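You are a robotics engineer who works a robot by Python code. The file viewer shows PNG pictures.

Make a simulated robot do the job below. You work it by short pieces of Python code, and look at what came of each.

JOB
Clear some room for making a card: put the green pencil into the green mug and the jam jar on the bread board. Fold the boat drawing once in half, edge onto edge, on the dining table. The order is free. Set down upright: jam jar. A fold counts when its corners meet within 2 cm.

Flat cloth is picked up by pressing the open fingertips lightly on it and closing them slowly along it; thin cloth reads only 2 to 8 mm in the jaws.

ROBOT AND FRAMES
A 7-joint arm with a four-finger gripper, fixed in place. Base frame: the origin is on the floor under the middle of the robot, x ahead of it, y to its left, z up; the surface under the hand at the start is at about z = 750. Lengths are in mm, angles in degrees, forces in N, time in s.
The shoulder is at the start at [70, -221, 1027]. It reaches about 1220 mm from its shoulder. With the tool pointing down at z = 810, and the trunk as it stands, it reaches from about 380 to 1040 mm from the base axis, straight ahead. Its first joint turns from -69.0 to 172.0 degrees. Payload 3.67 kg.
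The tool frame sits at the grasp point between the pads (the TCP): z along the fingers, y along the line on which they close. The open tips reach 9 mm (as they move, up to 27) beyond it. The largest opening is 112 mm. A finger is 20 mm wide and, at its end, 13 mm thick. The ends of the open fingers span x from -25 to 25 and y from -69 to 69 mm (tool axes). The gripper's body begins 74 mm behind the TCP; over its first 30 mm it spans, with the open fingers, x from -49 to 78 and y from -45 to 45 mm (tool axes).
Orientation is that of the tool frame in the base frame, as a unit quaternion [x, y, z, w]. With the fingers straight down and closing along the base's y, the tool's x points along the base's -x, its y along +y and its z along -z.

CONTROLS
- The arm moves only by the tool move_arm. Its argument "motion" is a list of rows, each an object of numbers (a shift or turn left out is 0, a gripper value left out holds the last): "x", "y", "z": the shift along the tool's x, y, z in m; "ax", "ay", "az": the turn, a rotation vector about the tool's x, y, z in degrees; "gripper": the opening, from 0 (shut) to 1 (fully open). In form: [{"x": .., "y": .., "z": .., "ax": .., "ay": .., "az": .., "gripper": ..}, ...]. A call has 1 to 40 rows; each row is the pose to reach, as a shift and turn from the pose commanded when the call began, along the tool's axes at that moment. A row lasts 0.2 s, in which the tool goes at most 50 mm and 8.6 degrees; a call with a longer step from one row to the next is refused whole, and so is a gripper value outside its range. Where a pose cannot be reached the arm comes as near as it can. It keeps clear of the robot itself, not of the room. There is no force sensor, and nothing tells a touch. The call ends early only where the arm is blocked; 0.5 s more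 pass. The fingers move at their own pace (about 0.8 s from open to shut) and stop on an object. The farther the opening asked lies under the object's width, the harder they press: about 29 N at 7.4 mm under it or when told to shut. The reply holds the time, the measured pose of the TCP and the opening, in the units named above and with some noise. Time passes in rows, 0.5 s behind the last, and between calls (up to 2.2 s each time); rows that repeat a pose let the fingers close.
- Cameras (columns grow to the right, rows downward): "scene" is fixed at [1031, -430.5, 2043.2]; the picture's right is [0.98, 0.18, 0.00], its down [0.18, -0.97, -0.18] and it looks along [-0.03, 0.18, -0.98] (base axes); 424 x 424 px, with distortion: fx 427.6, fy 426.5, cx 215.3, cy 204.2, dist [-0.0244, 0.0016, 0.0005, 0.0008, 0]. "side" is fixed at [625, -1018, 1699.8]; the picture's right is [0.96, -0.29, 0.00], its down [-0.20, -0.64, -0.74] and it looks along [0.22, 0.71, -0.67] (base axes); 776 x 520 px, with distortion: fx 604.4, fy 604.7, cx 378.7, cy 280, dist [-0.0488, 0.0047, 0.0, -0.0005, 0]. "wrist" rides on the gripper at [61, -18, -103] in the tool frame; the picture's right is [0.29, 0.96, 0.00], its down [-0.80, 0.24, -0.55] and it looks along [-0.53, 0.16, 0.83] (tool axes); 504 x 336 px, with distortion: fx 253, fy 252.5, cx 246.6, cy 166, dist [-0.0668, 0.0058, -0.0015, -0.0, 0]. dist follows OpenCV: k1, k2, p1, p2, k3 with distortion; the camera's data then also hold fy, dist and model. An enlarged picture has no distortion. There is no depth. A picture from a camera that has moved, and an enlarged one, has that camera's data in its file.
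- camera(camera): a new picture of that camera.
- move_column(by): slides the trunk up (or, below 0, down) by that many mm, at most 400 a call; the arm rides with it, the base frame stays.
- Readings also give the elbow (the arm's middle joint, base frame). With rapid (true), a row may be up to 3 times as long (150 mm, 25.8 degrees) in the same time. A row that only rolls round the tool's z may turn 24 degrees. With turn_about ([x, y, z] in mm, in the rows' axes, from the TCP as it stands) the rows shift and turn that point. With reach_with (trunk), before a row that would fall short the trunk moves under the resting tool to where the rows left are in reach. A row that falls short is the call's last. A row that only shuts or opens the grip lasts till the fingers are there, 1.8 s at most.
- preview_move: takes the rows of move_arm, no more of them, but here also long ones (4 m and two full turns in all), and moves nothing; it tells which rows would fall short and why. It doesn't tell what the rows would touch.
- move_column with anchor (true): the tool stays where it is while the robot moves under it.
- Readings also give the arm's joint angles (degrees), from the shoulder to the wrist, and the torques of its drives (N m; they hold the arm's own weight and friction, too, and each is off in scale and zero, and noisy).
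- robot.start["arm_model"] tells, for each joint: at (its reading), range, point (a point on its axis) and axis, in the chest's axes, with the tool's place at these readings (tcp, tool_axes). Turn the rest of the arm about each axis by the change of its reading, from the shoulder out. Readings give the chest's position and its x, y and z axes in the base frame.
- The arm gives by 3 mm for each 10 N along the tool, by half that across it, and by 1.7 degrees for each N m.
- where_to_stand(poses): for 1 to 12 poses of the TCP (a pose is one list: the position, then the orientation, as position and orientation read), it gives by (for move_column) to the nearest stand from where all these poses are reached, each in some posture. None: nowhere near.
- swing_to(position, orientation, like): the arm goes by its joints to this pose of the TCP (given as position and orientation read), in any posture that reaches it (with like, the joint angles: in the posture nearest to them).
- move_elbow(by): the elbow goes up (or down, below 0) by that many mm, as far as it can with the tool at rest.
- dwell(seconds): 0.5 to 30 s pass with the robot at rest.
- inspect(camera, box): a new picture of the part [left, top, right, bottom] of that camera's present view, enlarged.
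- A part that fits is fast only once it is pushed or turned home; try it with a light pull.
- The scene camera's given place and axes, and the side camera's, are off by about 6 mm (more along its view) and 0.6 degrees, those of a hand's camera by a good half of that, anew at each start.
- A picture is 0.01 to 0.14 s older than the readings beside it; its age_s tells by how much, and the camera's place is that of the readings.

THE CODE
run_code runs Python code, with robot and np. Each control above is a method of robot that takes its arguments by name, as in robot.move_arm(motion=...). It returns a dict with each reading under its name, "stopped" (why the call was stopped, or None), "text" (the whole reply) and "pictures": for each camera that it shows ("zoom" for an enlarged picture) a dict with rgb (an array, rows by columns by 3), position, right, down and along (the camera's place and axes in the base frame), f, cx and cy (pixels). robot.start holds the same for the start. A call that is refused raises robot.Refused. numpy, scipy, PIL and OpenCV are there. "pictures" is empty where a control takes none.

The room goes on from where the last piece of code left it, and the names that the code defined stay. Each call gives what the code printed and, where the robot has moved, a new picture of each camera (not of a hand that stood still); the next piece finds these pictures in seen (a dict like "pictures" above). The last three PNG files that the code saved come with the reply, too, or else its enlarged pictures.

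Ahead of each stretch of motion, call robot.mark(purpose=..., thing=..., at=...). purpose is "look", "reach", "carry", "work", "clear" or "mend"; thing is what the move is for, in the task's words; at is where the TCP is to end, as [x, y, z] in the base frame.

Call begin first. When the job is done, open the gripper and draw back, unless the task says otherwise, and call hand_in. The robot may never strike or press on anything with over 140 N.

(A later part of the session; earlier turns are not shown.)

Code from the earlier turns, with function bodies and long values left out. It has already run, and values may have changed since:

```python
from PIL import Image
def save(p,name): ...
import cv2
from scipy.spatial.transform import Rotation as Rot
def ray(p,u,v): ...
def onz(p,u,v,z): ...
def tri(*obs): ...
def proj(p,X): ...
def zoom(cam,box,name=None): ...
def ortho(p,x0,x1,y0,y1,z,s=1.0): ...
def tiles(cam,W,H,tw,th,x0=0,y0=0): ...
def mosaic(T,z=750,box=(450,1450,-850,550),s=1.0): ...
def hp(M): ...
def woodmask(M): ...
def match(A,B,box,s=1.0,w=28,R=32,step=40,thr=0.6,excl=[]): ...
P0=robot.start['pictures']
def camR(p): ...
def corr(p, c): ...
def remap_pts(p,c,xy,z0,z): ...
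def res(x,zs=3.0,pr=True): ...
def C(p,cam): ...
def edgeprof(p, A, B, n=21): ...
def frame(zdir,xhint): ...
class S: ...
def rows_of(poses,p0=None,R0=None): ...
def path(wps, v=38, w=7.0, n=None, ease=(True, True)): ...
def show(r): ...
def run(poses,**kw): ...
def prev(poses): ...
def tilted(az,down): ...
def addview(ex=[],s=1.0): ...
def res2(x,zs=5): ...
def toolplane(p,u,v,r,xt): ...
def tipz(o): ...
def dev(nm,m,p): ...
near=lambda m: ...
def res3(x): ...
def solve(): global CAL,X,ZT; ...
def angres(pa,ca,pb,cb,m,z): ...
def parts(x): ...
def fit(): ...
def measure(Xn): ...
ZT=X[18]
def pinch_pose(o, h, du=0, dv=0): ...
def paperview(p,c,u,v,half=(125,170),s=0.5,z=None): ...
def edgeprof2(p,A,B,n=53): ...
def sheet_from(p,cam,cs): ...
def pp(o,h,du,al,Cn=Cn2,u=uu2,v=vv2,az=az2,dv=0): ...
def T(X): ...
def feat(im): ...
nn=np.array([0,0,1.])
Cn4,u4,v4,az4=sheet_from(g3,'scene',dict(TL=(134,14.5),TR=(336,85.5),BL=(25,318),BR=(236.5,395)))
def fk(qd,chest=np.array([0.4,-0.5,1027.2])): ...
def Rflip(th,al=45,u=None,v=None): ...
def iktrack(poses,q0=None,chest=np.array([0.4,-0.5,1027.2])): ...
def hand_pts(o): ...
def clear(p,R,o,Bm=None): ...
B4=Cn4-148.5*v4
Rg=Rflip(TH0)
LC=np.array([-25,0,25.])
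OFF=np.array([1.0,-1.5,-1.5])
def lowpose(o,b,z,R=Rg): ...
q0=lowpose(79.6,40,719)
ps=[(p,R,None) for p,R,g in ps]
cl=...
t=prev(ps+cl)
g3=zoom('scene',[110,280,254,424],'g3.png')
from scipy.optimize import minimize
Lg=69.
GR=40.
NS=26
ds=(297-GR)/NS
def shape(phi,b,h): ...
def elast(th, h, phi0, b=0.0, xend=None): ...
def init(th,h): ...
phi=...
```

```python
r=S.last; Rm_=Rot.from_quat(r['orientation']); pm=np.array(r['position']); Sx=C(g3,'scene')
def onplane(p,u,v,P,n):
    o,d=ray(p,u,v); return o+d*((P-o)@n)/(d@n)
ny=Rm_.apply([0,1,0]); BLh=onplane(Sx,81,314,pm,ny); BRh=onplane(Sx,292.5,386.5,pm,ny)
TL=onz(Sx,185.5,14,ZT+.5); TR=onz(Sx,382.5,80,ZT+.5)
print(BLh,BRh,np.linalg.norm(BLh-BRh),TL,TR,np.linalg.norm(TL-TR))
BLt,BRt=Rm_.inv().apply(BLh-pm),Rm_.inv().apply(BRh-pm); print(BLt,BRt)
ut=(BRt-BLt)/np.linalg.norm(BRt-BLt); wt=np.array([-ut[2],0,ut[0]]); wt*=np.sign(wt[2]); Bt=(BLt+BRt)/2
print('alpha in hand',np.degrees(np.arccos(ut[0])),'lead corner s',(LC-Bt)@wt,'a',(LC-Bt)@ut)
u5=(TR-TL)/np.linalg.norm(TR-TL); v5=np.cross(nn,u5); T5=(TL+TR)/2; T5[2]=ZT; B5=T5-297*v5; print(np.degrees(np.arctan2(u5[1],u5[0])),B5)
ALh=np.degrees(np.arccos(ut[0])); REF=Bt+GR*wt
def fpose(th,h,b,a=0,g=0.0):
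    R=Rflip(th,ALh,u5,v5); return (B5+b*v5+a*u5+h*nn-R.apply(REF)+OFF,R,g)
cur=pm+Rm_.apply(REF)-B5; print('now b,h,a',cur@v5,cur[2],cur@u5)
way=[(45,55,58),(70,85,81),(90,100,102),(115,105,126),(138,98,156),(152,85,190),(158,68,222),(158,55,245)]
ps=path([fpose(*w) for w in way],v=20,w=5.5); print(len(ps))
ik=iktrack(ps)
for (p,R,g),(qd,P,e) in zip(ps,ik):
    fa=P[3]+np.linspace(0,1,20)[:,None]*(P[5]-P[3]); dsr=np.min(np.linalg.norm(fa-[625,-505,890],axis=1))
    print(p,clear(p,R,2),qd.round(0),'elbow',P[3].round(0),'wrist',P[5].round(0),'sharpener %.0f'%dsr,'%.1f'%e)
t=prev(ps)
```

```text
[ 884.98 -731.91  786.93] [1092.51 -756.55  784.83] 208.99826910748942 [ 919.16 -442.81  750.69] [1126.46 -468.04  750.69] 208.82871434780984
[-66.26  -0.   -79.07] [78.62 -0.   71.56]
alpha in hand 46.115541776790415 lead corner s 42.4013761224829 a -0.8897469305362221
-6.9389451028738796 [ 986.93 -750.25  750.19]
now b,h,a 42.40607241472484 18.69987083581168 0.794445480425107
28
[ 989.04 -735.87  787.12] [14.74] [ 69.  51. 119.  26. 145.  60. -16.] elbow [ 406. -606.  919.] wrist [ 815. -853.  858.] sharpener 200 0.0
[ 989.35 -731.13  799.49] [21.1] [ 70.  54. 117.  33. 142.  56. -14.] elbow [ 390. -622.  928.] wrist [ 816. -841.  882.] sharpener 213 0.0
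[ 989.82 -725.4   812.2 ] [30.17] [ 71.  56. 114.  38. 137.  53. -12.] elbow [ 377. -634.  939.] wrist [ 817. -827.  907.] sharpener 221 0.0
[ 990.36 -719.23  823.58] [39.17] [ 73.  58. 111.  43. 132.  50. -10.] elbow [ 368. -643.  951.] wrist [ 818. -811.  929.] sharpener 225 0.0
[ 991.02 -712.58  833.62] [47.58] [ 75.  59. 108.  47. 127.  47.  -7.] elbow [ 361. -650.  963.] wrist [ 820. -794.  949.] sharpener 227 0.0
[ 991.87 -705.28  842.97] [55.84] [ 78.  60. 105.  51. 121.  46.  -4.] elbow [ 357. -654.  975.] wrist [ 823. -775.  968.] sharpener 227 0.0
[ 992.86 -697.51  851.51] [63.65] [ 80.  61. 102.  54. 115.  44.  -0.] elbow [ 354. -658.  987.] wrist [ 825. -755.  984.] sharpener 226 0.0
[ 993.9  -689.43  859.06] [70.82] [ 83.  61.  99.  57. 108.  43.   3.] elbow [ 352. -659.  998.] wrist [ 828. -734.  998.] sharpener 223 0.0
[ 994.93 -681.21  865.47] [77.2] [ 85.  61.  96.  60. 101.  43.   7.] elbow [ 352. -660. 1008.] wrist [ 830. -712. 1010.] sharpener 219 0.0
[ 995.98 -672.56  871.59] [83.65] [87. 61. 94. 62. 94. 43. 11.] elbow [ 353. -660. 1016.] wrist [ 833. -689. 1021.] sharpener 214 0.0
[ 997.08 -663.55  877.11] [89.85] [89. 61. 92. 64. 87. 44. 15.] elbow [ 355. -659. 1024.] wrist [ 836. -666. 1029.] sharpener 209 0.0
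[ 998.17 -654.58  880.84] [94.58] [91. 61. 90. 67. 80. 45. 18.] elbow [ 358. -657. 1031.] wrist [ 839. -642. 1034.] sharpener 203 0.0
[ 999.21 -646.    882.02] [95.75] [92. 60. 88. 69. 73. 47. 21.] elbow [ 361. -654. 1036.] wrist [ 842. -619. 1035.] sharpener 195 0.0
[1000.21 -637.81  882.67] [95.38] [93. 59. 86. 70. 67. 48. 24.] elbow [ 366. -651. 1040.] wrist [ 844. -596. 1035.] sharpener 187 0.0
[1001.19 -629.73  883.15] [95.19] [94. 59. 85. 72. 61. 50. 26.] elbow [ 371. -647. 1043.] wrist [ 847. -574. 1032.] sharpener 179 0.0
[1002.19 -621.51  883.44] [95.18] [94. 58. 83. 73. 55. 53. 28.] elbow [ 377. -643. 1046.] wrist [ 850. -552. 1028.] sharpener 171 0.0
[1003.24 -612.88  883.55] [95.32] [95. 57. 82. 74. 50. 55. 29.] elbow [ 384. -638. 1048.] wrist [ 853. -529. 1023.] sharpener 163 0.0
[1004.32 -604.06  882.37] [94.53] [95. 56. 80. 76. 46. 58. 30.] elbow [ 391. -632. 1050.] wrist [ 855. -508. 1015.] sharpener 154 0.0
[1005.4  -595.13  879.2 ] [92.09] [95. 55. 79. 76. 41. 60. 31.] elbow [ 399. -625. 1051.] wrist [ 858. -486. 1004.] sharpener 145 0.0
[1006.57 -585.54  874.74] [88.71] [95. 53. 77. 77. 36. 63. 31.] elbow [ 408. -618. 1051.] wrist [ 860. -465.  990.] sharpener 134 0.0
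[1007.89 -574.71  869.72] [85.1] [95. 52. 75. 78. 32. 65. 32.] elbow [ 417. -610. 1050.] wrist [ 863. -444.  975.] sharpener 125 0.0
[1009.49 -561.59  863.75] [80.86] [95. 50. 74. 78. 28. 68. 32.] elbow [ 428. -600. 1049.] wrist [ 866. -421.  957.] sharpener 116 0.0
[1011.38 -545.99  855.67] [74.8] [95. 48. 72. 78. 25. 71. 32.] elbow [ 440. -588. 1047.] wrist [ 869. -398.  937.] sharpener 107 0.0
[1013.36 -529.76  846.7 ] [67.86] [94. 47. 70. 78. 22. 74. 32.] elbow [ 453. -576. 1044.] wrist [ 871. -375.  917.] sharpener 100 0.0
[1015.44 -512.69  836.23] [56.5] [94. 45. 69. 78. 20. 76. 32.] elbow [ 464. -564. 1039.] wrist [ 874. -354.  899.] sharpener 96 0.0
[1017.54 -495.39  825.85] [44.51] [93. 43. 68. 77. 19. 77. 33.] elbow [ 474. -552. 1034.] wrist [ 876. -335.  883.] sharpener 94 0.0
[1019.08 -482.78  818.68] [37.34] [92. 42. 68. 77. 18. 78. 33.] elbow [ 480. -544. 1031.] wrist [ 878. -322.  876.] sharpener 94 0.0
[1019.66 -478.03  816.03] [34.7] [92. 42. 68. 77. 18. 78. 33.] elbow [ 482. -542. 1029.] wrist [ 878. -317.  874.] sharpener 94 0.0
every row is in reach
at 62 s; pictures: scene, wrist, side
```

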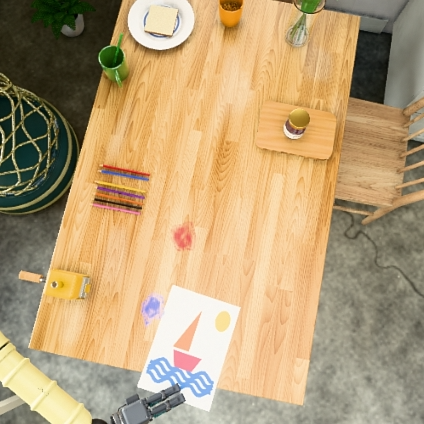

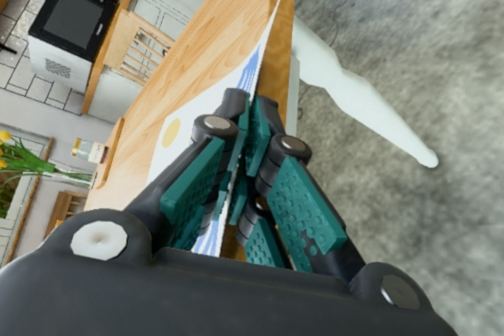

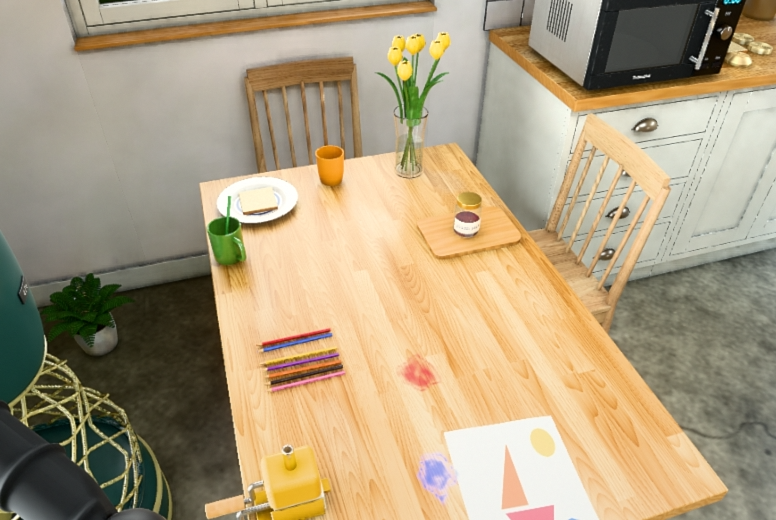

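```python
ps=path([fpose(*w) for w in way[:4]],v=20,w=6.0)
robot.mark(purpose='work',thing='boat drawing',at=[float(v) for v in fpose(*way[-1])[0]])
r=run(ps)
g3=zoom('scene',[110,260,270,420],'g3.png'); g2=zoom('side',[400,360,640,520],'g2.png')
```

```text
t 65.7 pos [1002.7, -612.8, 885.1] err [-0.57 -0.14  1.55] rot err [-0.14  0.19 -0.01] open 1.9 stopped None
  joints [96.1, 56.8, 79.6, 74.8, 50.8, 54.8, 29.5] tau [54.16, -2.98, 17.26, -3.13, -0.83, -0.77, -0.26] elbow [386.2, -639.1, 1057.9] chest z 1030.6
["joints allow a turn about the tool's z of: [150.0, -220.0]"]
at 66 s; pictures: scene, wrist, side, g3.png, g2.png
```

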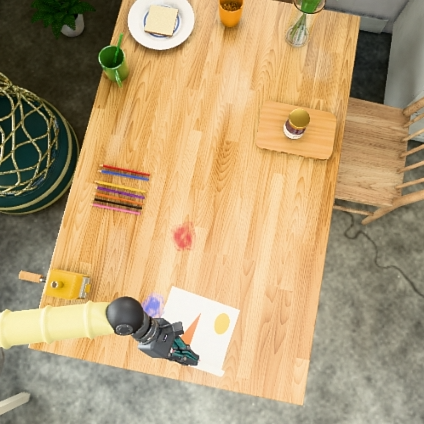

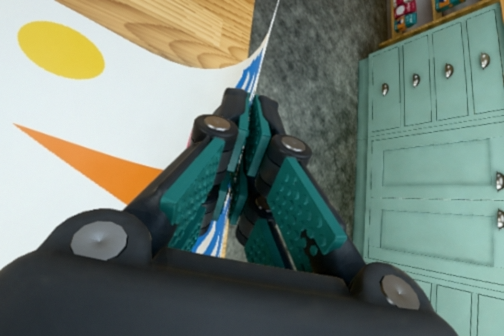

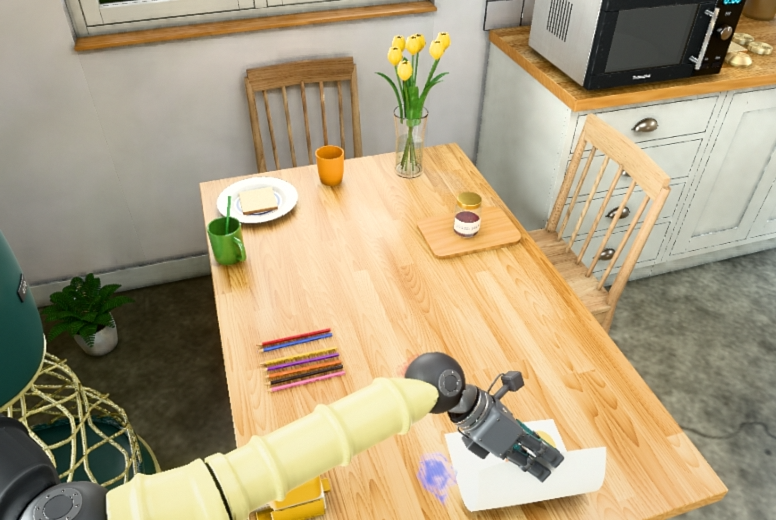

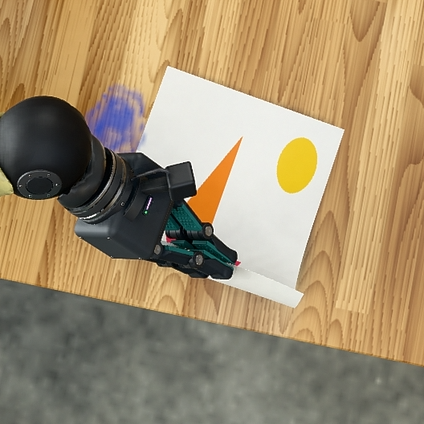

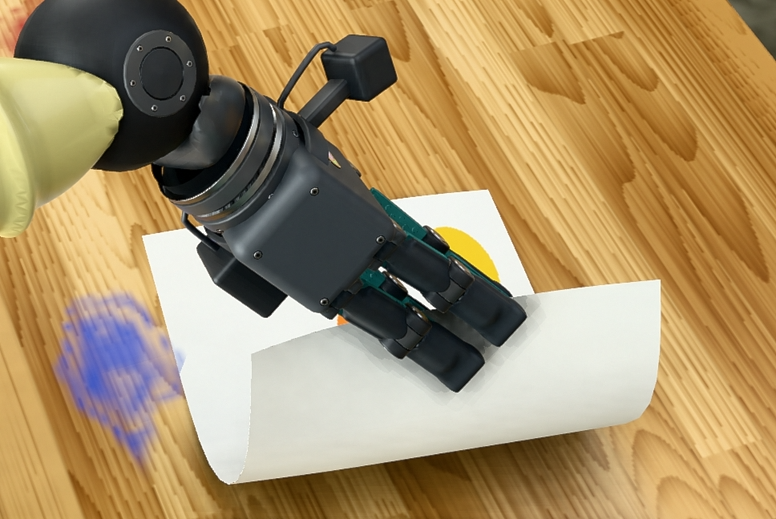

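```python
def base_now(p,cam,tl,tr):
    q=C(p,cam); TL=onz(q,*tl,ZT+.5); TR=onz(q,*tr,ZT+.5); u=(TR-TL)/np.linalg.norm(TR-TL); T=(TL+TR)/2
    print('top edge: a %.1f b %.1f az %.1f len %.1f'%((T-B5)@u5,(T-B5)@v5,np.degrees(np.arctan2(u[1],u[0])),np.linalg.norm(TR-TL))); return TL,TR
base_now(g3,'scene',(167,66),(344,129.5)); base_now(g2,'side',(142,236),(488,190))
robot.mark(purpose='work',thing='boat drawing',at=[float(v) for v in fpose(158,55,243)[0]])
r=robot.move_elbow(by=90); S.last=r; show(r)
ps=path([fpose(*w) for w in [(138,98,156),(152,85,190),(158,68,220),(158,55,243)]],v=18,w=6.0)
ik=iktrack(ps); dmin=min(np.min(np.linalg.norm(P[3]+np.linspace(0,1,20)[:,None]*(P[5]-P[3])-[630,-502,900],axis=1)) for qd,P,e in ik); print('forearm to sharpener',dmin)
assert dmin>115 and np.linalg.norm(np.array(r['position'])-S.p)<6
r=run(ps)
g3=zoom('scene',[120,250,270,400],'g3.png'); g2=zoom('side',[400,360,640,520],'g2.png')
```

```text
top edge: a 0.8 b 294.0 az -8.1 len 209.5
top edge: a 0.5 b 291.0 az -8.2 len 209.5
t 67.6 pos [1001.8, -611.7, 884.1] err [-1.47  0.96  0.55] rot err [-0.02  0.34  0.  ] open 1.9 stopped None
  joints [114.3, 51.5, 48.5, 74.7, 60.6, 44.4, 38.7] tau [53.98, -10.16, 15.97, -9.88, -0.87, -0.63, -0.26] elbow [394.0, -611.2, 1145.8] chest z 1027.2
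forearm to sharpener 151.16811594546363
t 70.7 pos [1017.9, -480.7, 816.5] err [-1.51 -0.68  0.47] rot err [-0.13  0.29 -0.17] open 1.9 stopped None
  joints [107.9, 32.2, 37.4, 77.2, 34.5, 70.9, 49.1] tau [62.72, -4.41, 11.1, -11.45, -1.03, 1.04, -0.3] elbow [509.2, -480.7, 1138.8] chest z 1027.5
["joints allow a turn about the tool's z of: [180.0, -260.0]"]
at 71 s; pictures: scene, wrist, side, g3.png, g2.png
```

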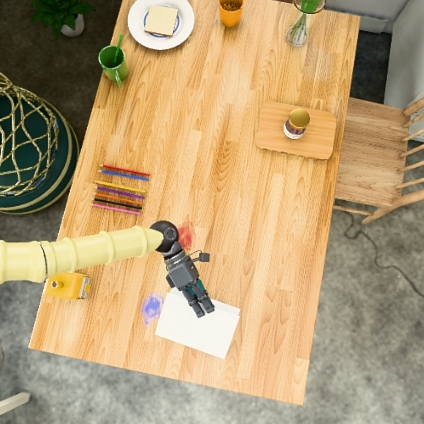

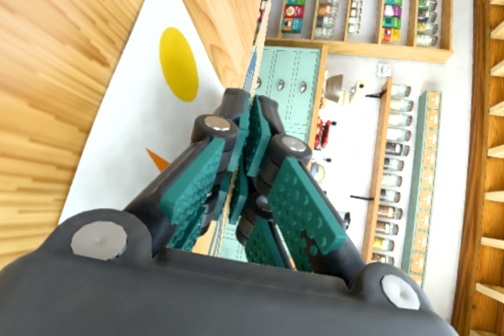

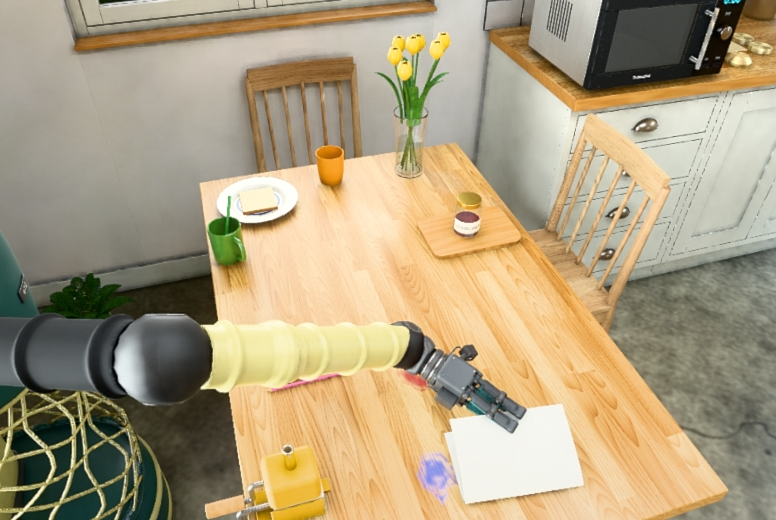

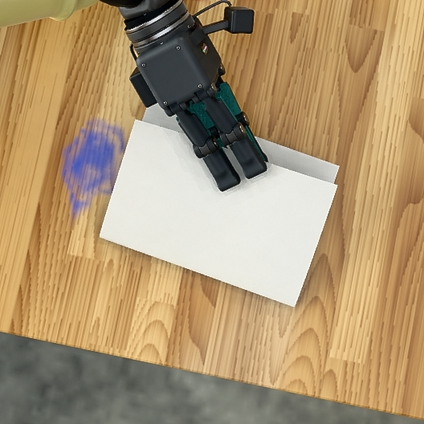

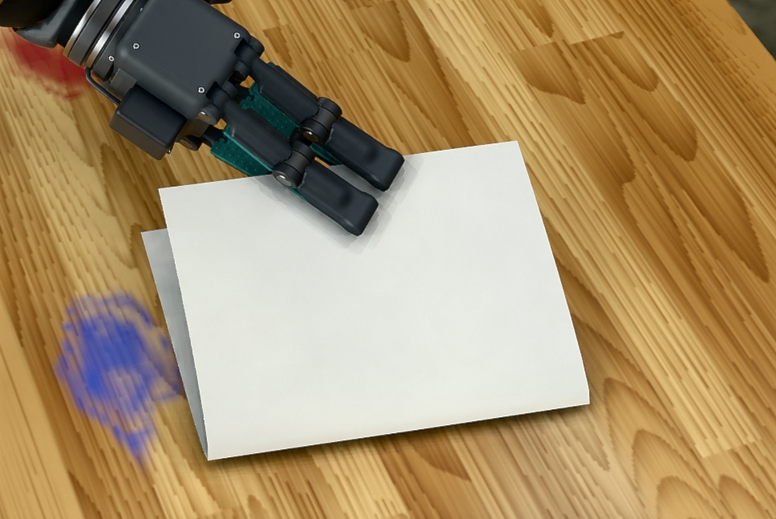

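```python
def L5(X): X=X-B5; return np.array([X@u5,X@v5,X[2]])
Sx,Sd=C(g3,'scene'),C(g2,'side')
for n,a_,b_ in [('flap L',(133,120),(158.5,188)),('flap R',(337.5,185),(517,141)),('fold L',(99.5,237),(208,460)),('fold R',(295,306.5),(589.5,404))]:
    t=tri((Sx,*a_),(Sd,*b_)); print(n,L5(t[0]),t[1])
print('base TL',L5(onz(Sd,140,232,ZT+.5)),L5(onz(Sx,145.5,107.5,ZT+.5)),'TR',L5(onz(Sx,339,166,ZT+.5)))
a1=zoom('side',[435,440,515,510],'a.png'); a2=zoom('wrist',[100,0,300,140],'b.png'); a3=zoom('side',[540,440,620,510],'c.png')
```

```text
flap L [-105.97  273.49   76.04] [0.3, 0.3]
flap R [104.56 276.56  64.76] [0.1, 0.1]
fold L [-106.39  149.74    9.16] [0.3, 0.3]
fold R [104.2  146.85   5.8 ] [0.2, 0.2]
base TL [-104.7   296.11    0.5 ] [-105.07  286.25    0.5 ] TR [105.6  292.44   0.5 ]
at 71 s; pictures: a.png, b.png, c.png
```

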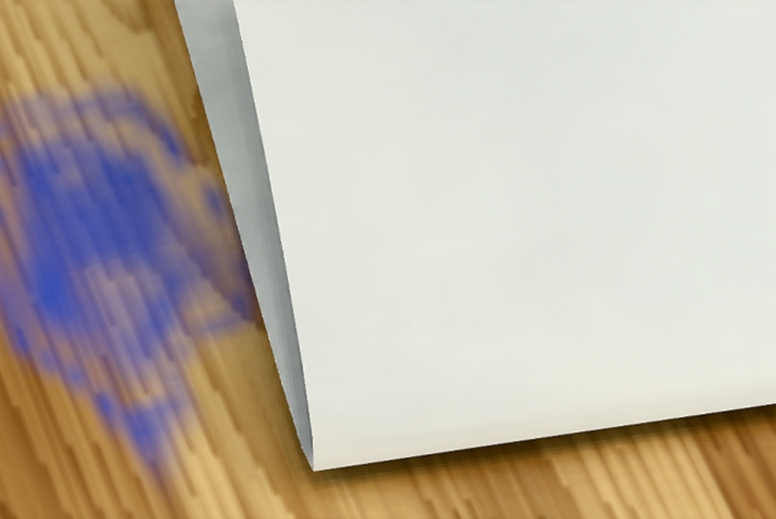

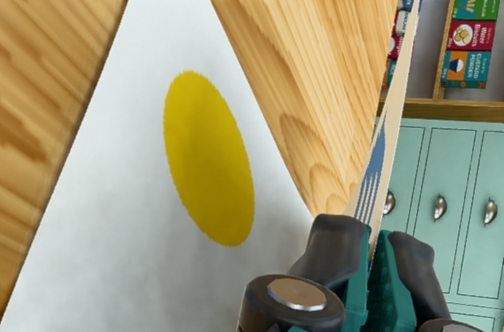

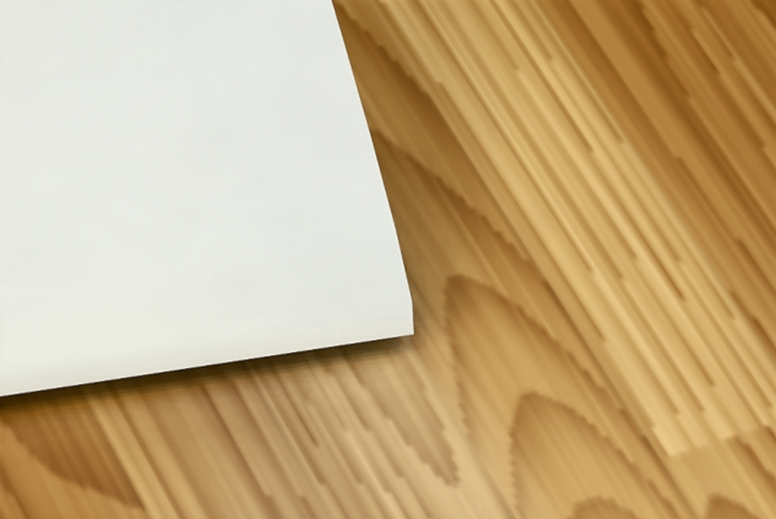

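```python
OFF=np.array([1.3,0.0,-0.8])
ps=path([fpose(157,40,248.5),fpose(155,26,251.5)],v=9,w=5.0)
def relpose(th,h,b,o,a=0):
    p,R,g=fpose(th,h,b,a); return (p+R.apply([0,o/2-1,0]),R,o/112)
print(Rflip(155,ALh,u5,v5).apply([0,1,0]))
op=[relpose(155,26,251.5,o) for o in (8,14,20)]
for p,R,g in ps+op: print(p,clear(p-OFF,R,max(2,g*112)))
assert min(clear(p-OFF,R,max(2,g*112))[0] for p,R,g in ps+op)>5
robot.mark(purpose='work',thing='boat drawing',at=[float(v) for v in ps[-1][0]])
r=run(ps+op)
g3=zoom('scene',[120,250,270,400],'g3.png'); g2=zoom('side',[400,360,640,520],'g2.png'); a2=zoom('wrist',[100,0,400,200],'b.png')
```

```text
[-0.05 -0.42  0.91]
[1019.68 -478.11  813.05] [32.68]
[1020.18 -474.58  806.08] [26.09]
[1020.49 -472.15  797.93] [18.68]
[1020.63 -471.    791.71] [13.19]
[1020.66 -470.76  789.31] [11.07]
[1020.5  -472.02  792.03] [12.05]
[1020.35 -473.28  794.75] [11.89]
[1020.2  -474.54  797.47] [11.78]
t 72.7 pos [1018.4, -476.3, 798.1] err [-1.8  -1.76  0.63] rot err [-0.01  0.11 -0.24] open 20.0 stopped None
  joints [106.5, 32.2, 38.4, 76.7, 35.2, 69.6, 50.9] tau [62.21, -4.91, 11.56, -12.59, -1.08, 0.96, -0.29] elbow [509.1, -478.9, 1130.2] chest z 1027.5
["joints allow a turn about the tool's z of: [170.0, -260.0]"]
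at 73 s; pictures: scene, wrist, side, g3.png, g2.png, b.png
```

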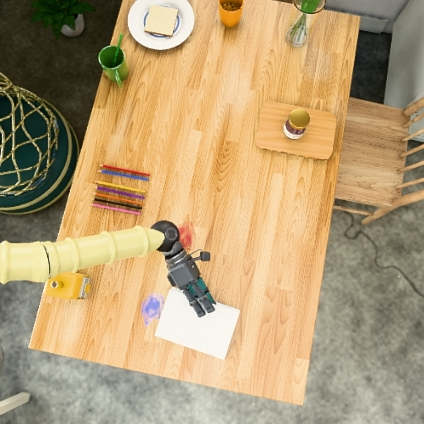

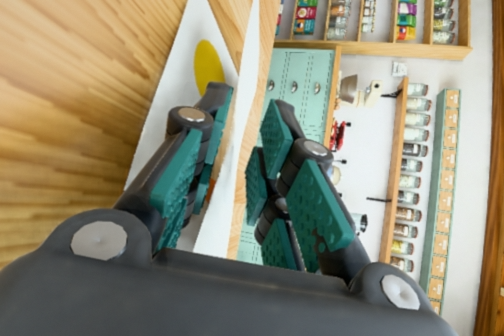

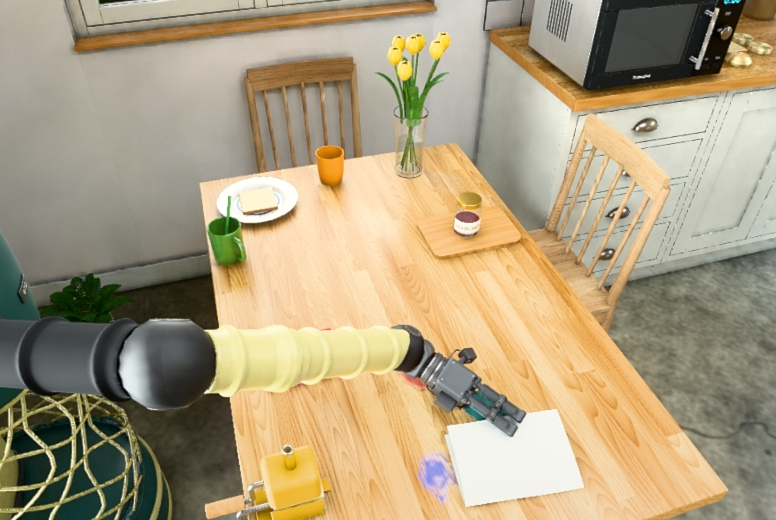

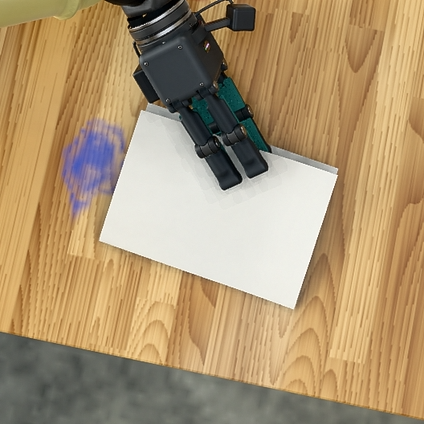

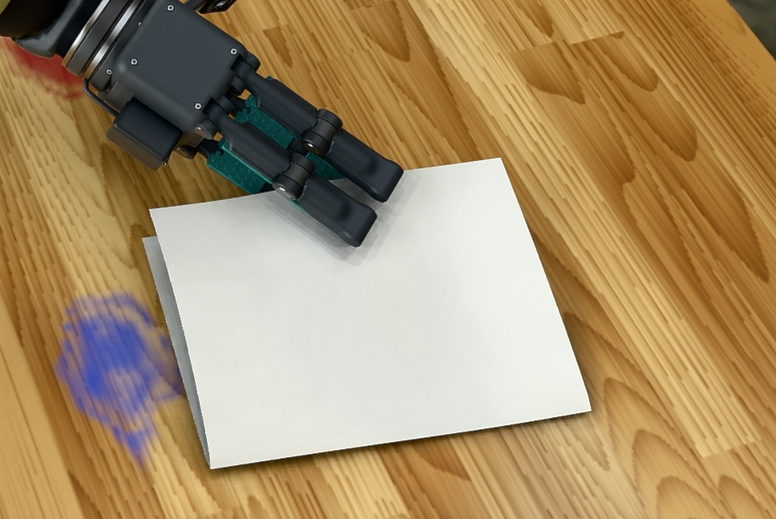

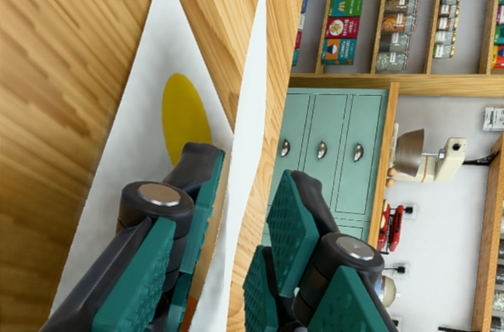

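```python
p0=S.p.copy()
ps=path([(p0+52*v5+[0,0,-3],S.R,None),(p0+72*v5-8*u5+[0,0,14],S.R,None)],v=16); ps=[(p,R,None) for p,R,g in ps]
assert min(clear(p-OFF,R,20)[0] for p,R,g in ps)>6
robot.mark(purpose='clear',thing='boat drawing',at=[float(v) for v in ps[-1][0]])
r=run(ps)
g3=zoom('scene',[135,265,255,385],'g3.png'); g2=zoom('side',[420,390,615,520],'g2.png'); a2=zoom('wrist',[100,0,400,240],'b.png')
```

```text
t 74.8 pos [1018.9, -403.0, 812.2] err [-2.05 -0.9   0.73] rot err [ 0.01  0.02 -0.18] open 20.0 stopped None
  joints [107.1, 28.0, 40.2, 78.3, 38.2, 74.4, 51.0] tau [62.86, -3.77, 11.18, -11.75, -1.04, 1.0, -0.21] elbow [524.9, -447.0, 1142.6] chest z 1027.5
["joints allow a turn about the tool's z of: [170.0, -250.0]"]
at 75 s; pictures: scene, wrist, side, g3.png, g2.png, b.png
```

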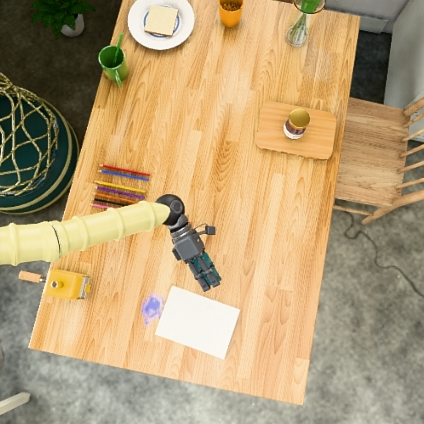

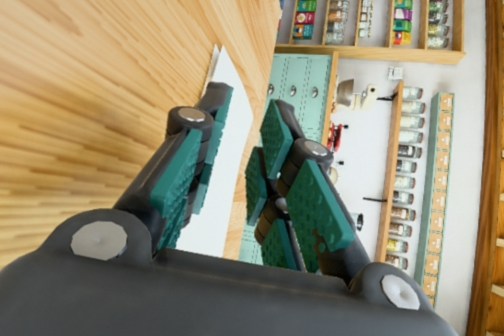

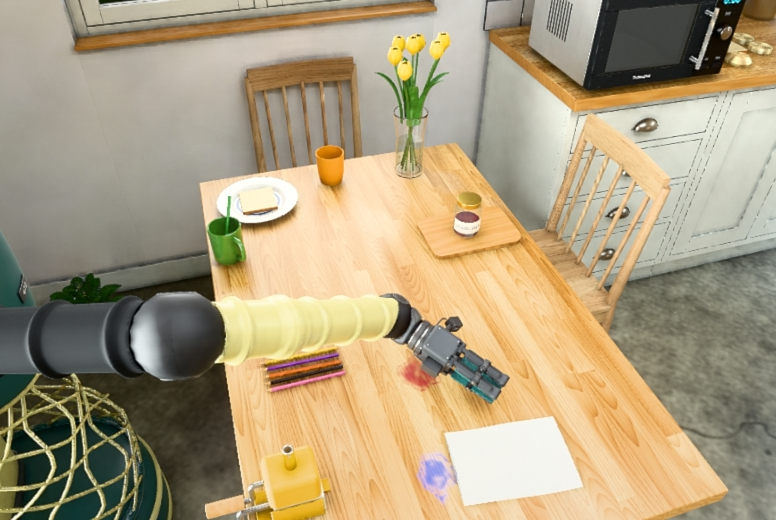

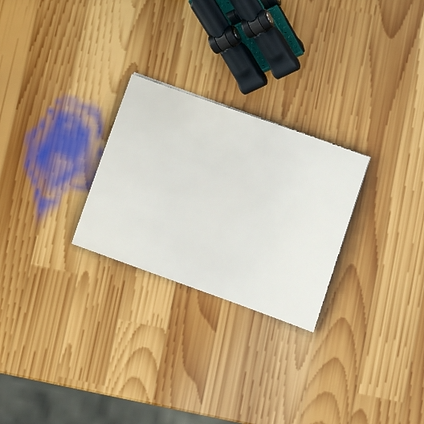

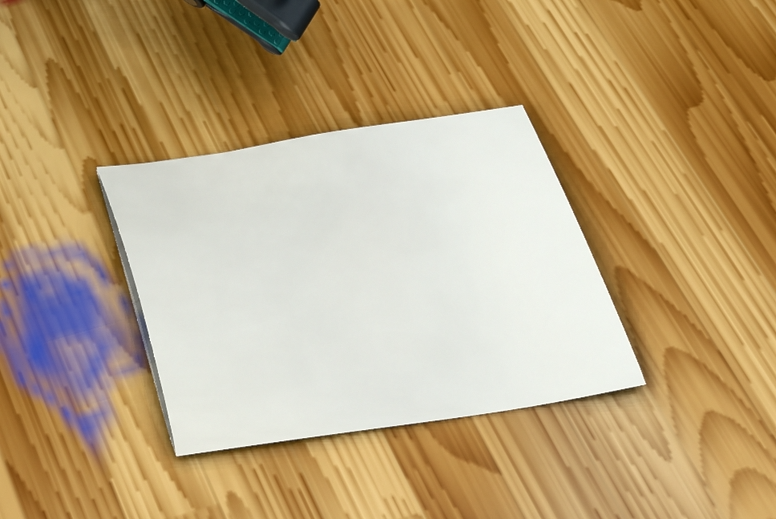

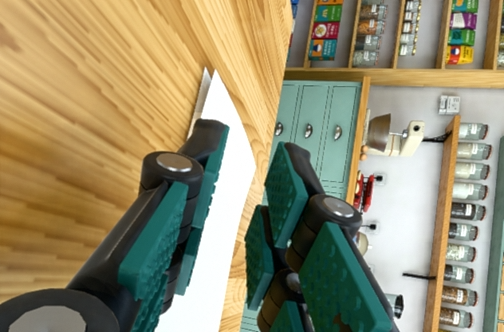

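```python
Sx,Sd=C(g3,'scene'),C(g2,'side'); W=C(a2,'wrist')
for n,a_,b_ in [('flap L',(132.5,76),(99,167)),('flap R',(370,157),(523,105)),('fold L',(72.5,243.5),(176.5,456)),('fold R',(314,331.5),(645.5,384))]:
    t=tri((Sx,*a_),(Sd,*b_)); print(n,L5(t[0]),t[1])
print('flap R by wrist',L5(tri((Sx,370,157),(W,216,68))[0]),'base R',L5(onz(W,205.5,66,ZT+.5)),'base L',L5(onz(Sx,133.5,72.5,ZT+.5)))
# height along the top half's two sides, from the silhouettes
def sideprof(a,sgn):
    out=[]; img=Sd['rgb'].astype(np.float32); wh=(img.min(2)>185).astype(np.float32)
    for b in range(152,290,10):
        h=np.arange(-3,40,.2); P=B5+a*u5+b*v5+h[:,None]*nn; uv=proj(Sd,P).astype(np.float32)
        g=cv2.remap(wh,uv[None,:,0],uv[None,:,1],cv2.INTER_LINEAR)[0]>.5
        out.append(h[np.argmax(g if sgn<0 else ~g)])
    return np.array(out)
print(sideprof(-105.3,-1)); print(sideprof(105,1))
a1=zoom('side',[435,420,515,510],'a.png'); a3=zoom('wrist',[185,25,265,95],'c.png'); a4=zoom('scene',[150,275,200,325],'d.png')
```

```text
flap L [-103.51  292.13    6.5 ] [0.4, 0.4]
flap R [105.16 290.87   6.63] [0.1, 0.1]
fold L [-106.24  149.44    2.75] [0.5, 0.5]
fold R [103.27 145.58   4.34] [0.2, 0.2]
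flap R by wrist [105.33 291.26   8.53] base R [107.6  291.05   0.5 ] base L [-103.81  294.76    0.5 ]
[-1.4  1.6  3.8  7.  10.2 11.2 13.2 14.  15.6 15.  14.  12.4 11.6  9.6]
[0.8 2.8 3.4 4.8 5.2 5.2 6.4 6.8 6.8 7.6 7.  7.4 6.4 6.2]
at 75 s; pictures: a.png, c.png, d.png
```

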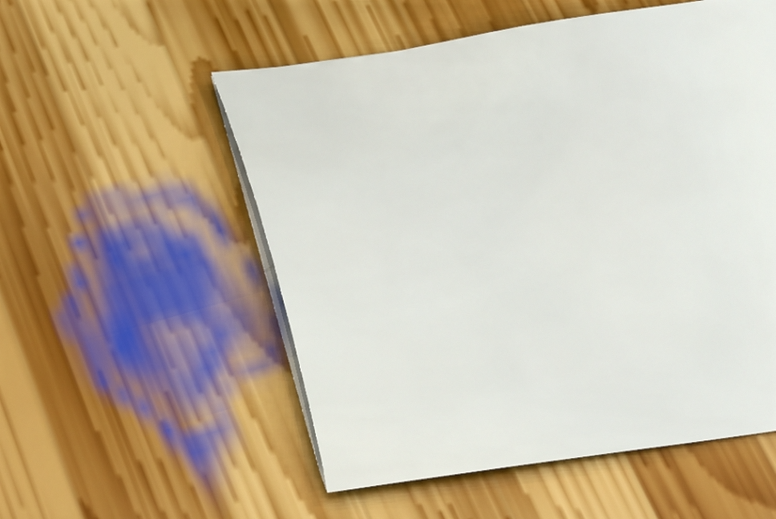

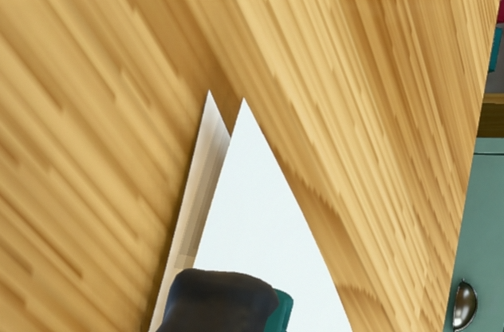

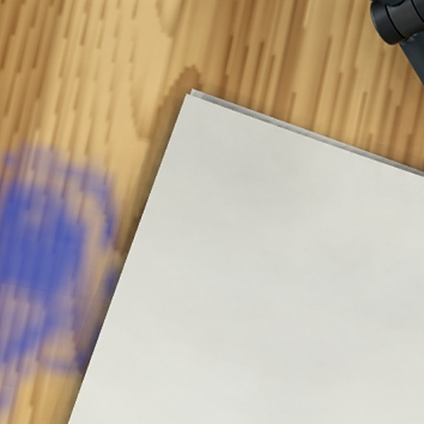

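```python
p0=S.p.copy(); pe=p0+np.array([-110,70,170])
ps=path([(p0+[-14,18,45],S.R,.35),(pe,S.R,1.0)],v=36)
assert min(clear(p-OFF,R,g*112)[0] for p,R,g in ps)>15
robot.mark(purpose='clear',thing='boat drawing',at=[float(v) for v in pe])
r=run(ps)
h3=zoom('scene',[135,265,255,385]); h2=zoom('side',[420,390,615,520],'g2.png')
f1=zoom('side',[180,120,540,290],'a.png')
wa=(g2['rgb'].min(2)>185); wb=(h2['rgb'].min(2)>185); print('outline change px',(wa^wb)[80:].sum(),'of',wa[80:].sum())
now=robot.camera(camera='scene')['pictures']['scene']
Image.fromarray(cv2.resize(np.hstack([P0['scene']['rgb'],now['rgb']]).astype(np.uint8),None,fx=1.6,fy=1.6)).save('b.png')
```

```text
t 77.0 pos [911.9, -333.6, 982.3] err [ 0.95 -1.5   0.83] rot err [ 0.07  0.1  -0.05] open 111.5 stopped None
  joints [124.5, 31.9, 42.6, 99.8, 45.6, 87.3, 47.9] tau [54.13, -6.44, 13.04, -11.43, -1.04, 0.91, -0.25] elbow [459.4, -475.3, 1264.3] chest z 1027.5
["joints allow a turn about the tool's z of: [190.0, -240.0]"]
outline change px 158 of 133945
at 77 s; pictures: scene, wrist, side, g2.png, a.png, b.png
```

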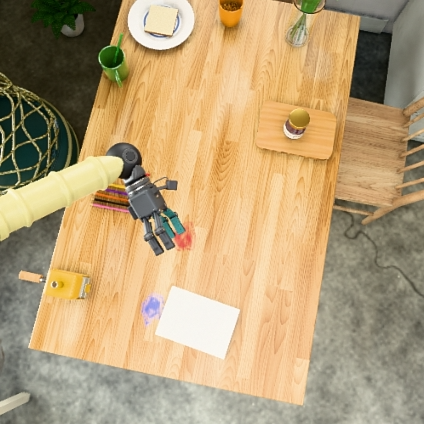

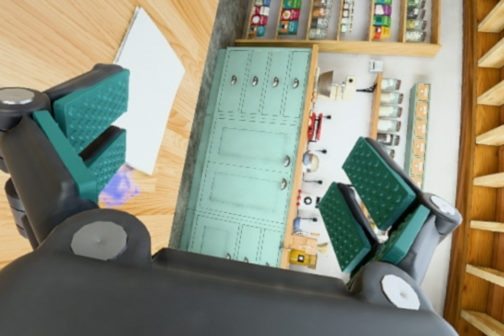

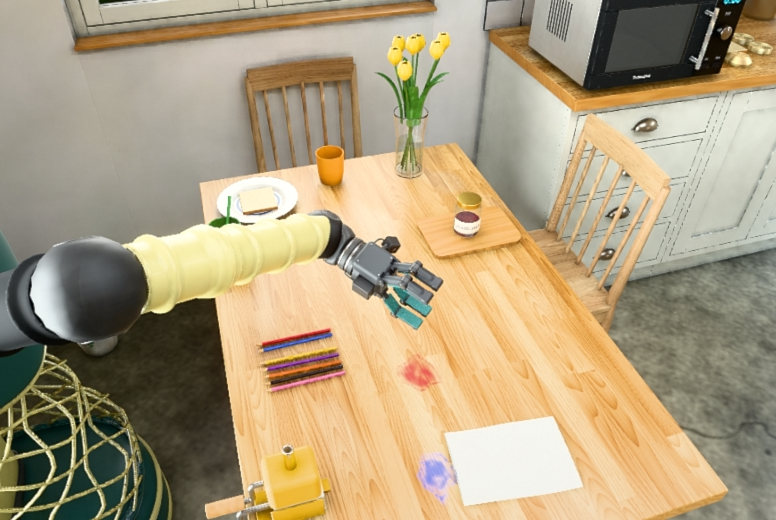

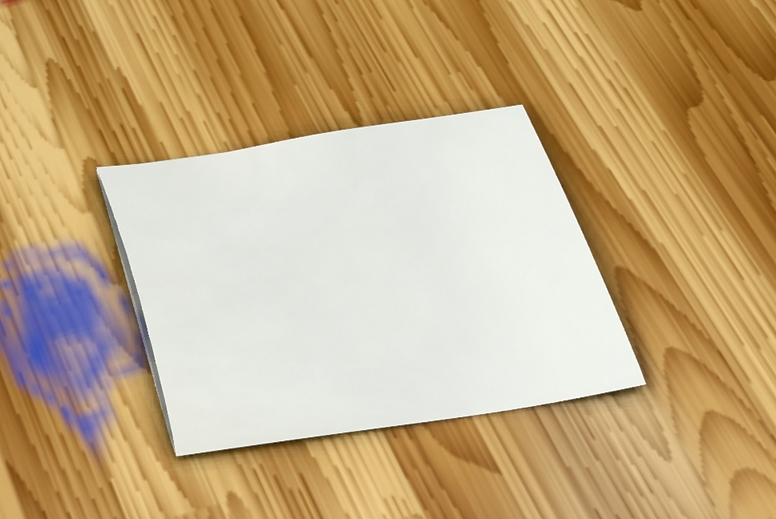

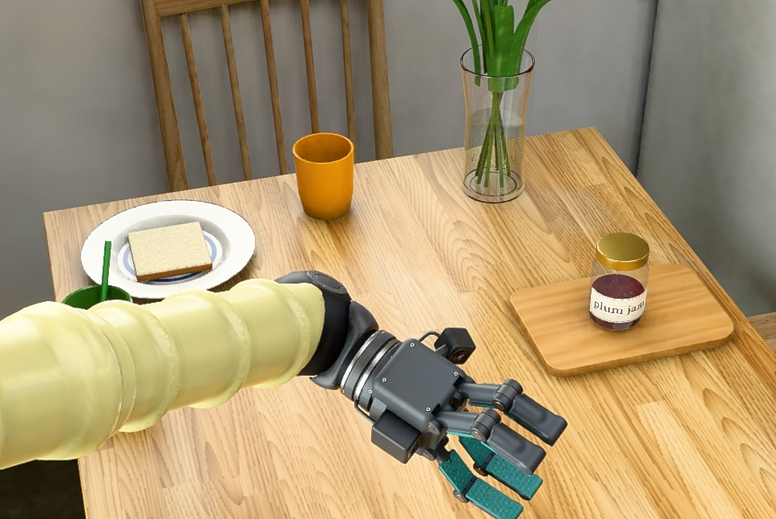

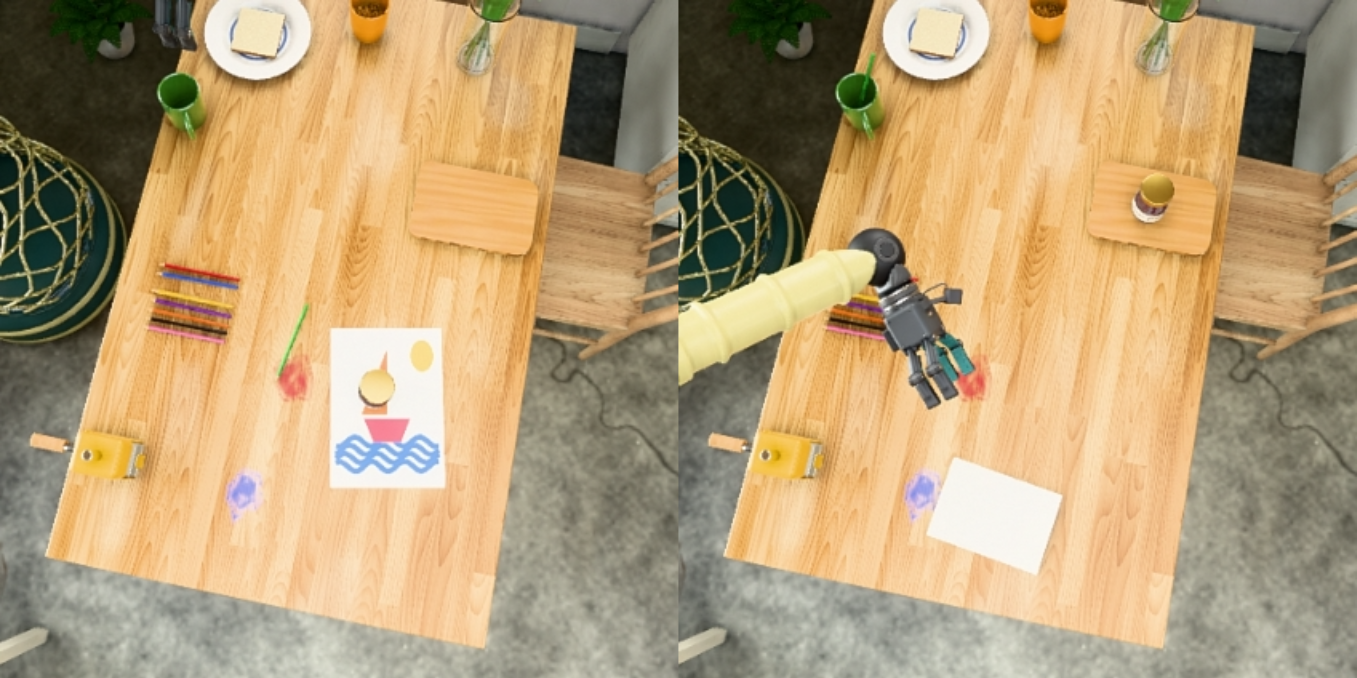

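Request:
hand_in()

```text
Handed in.
```

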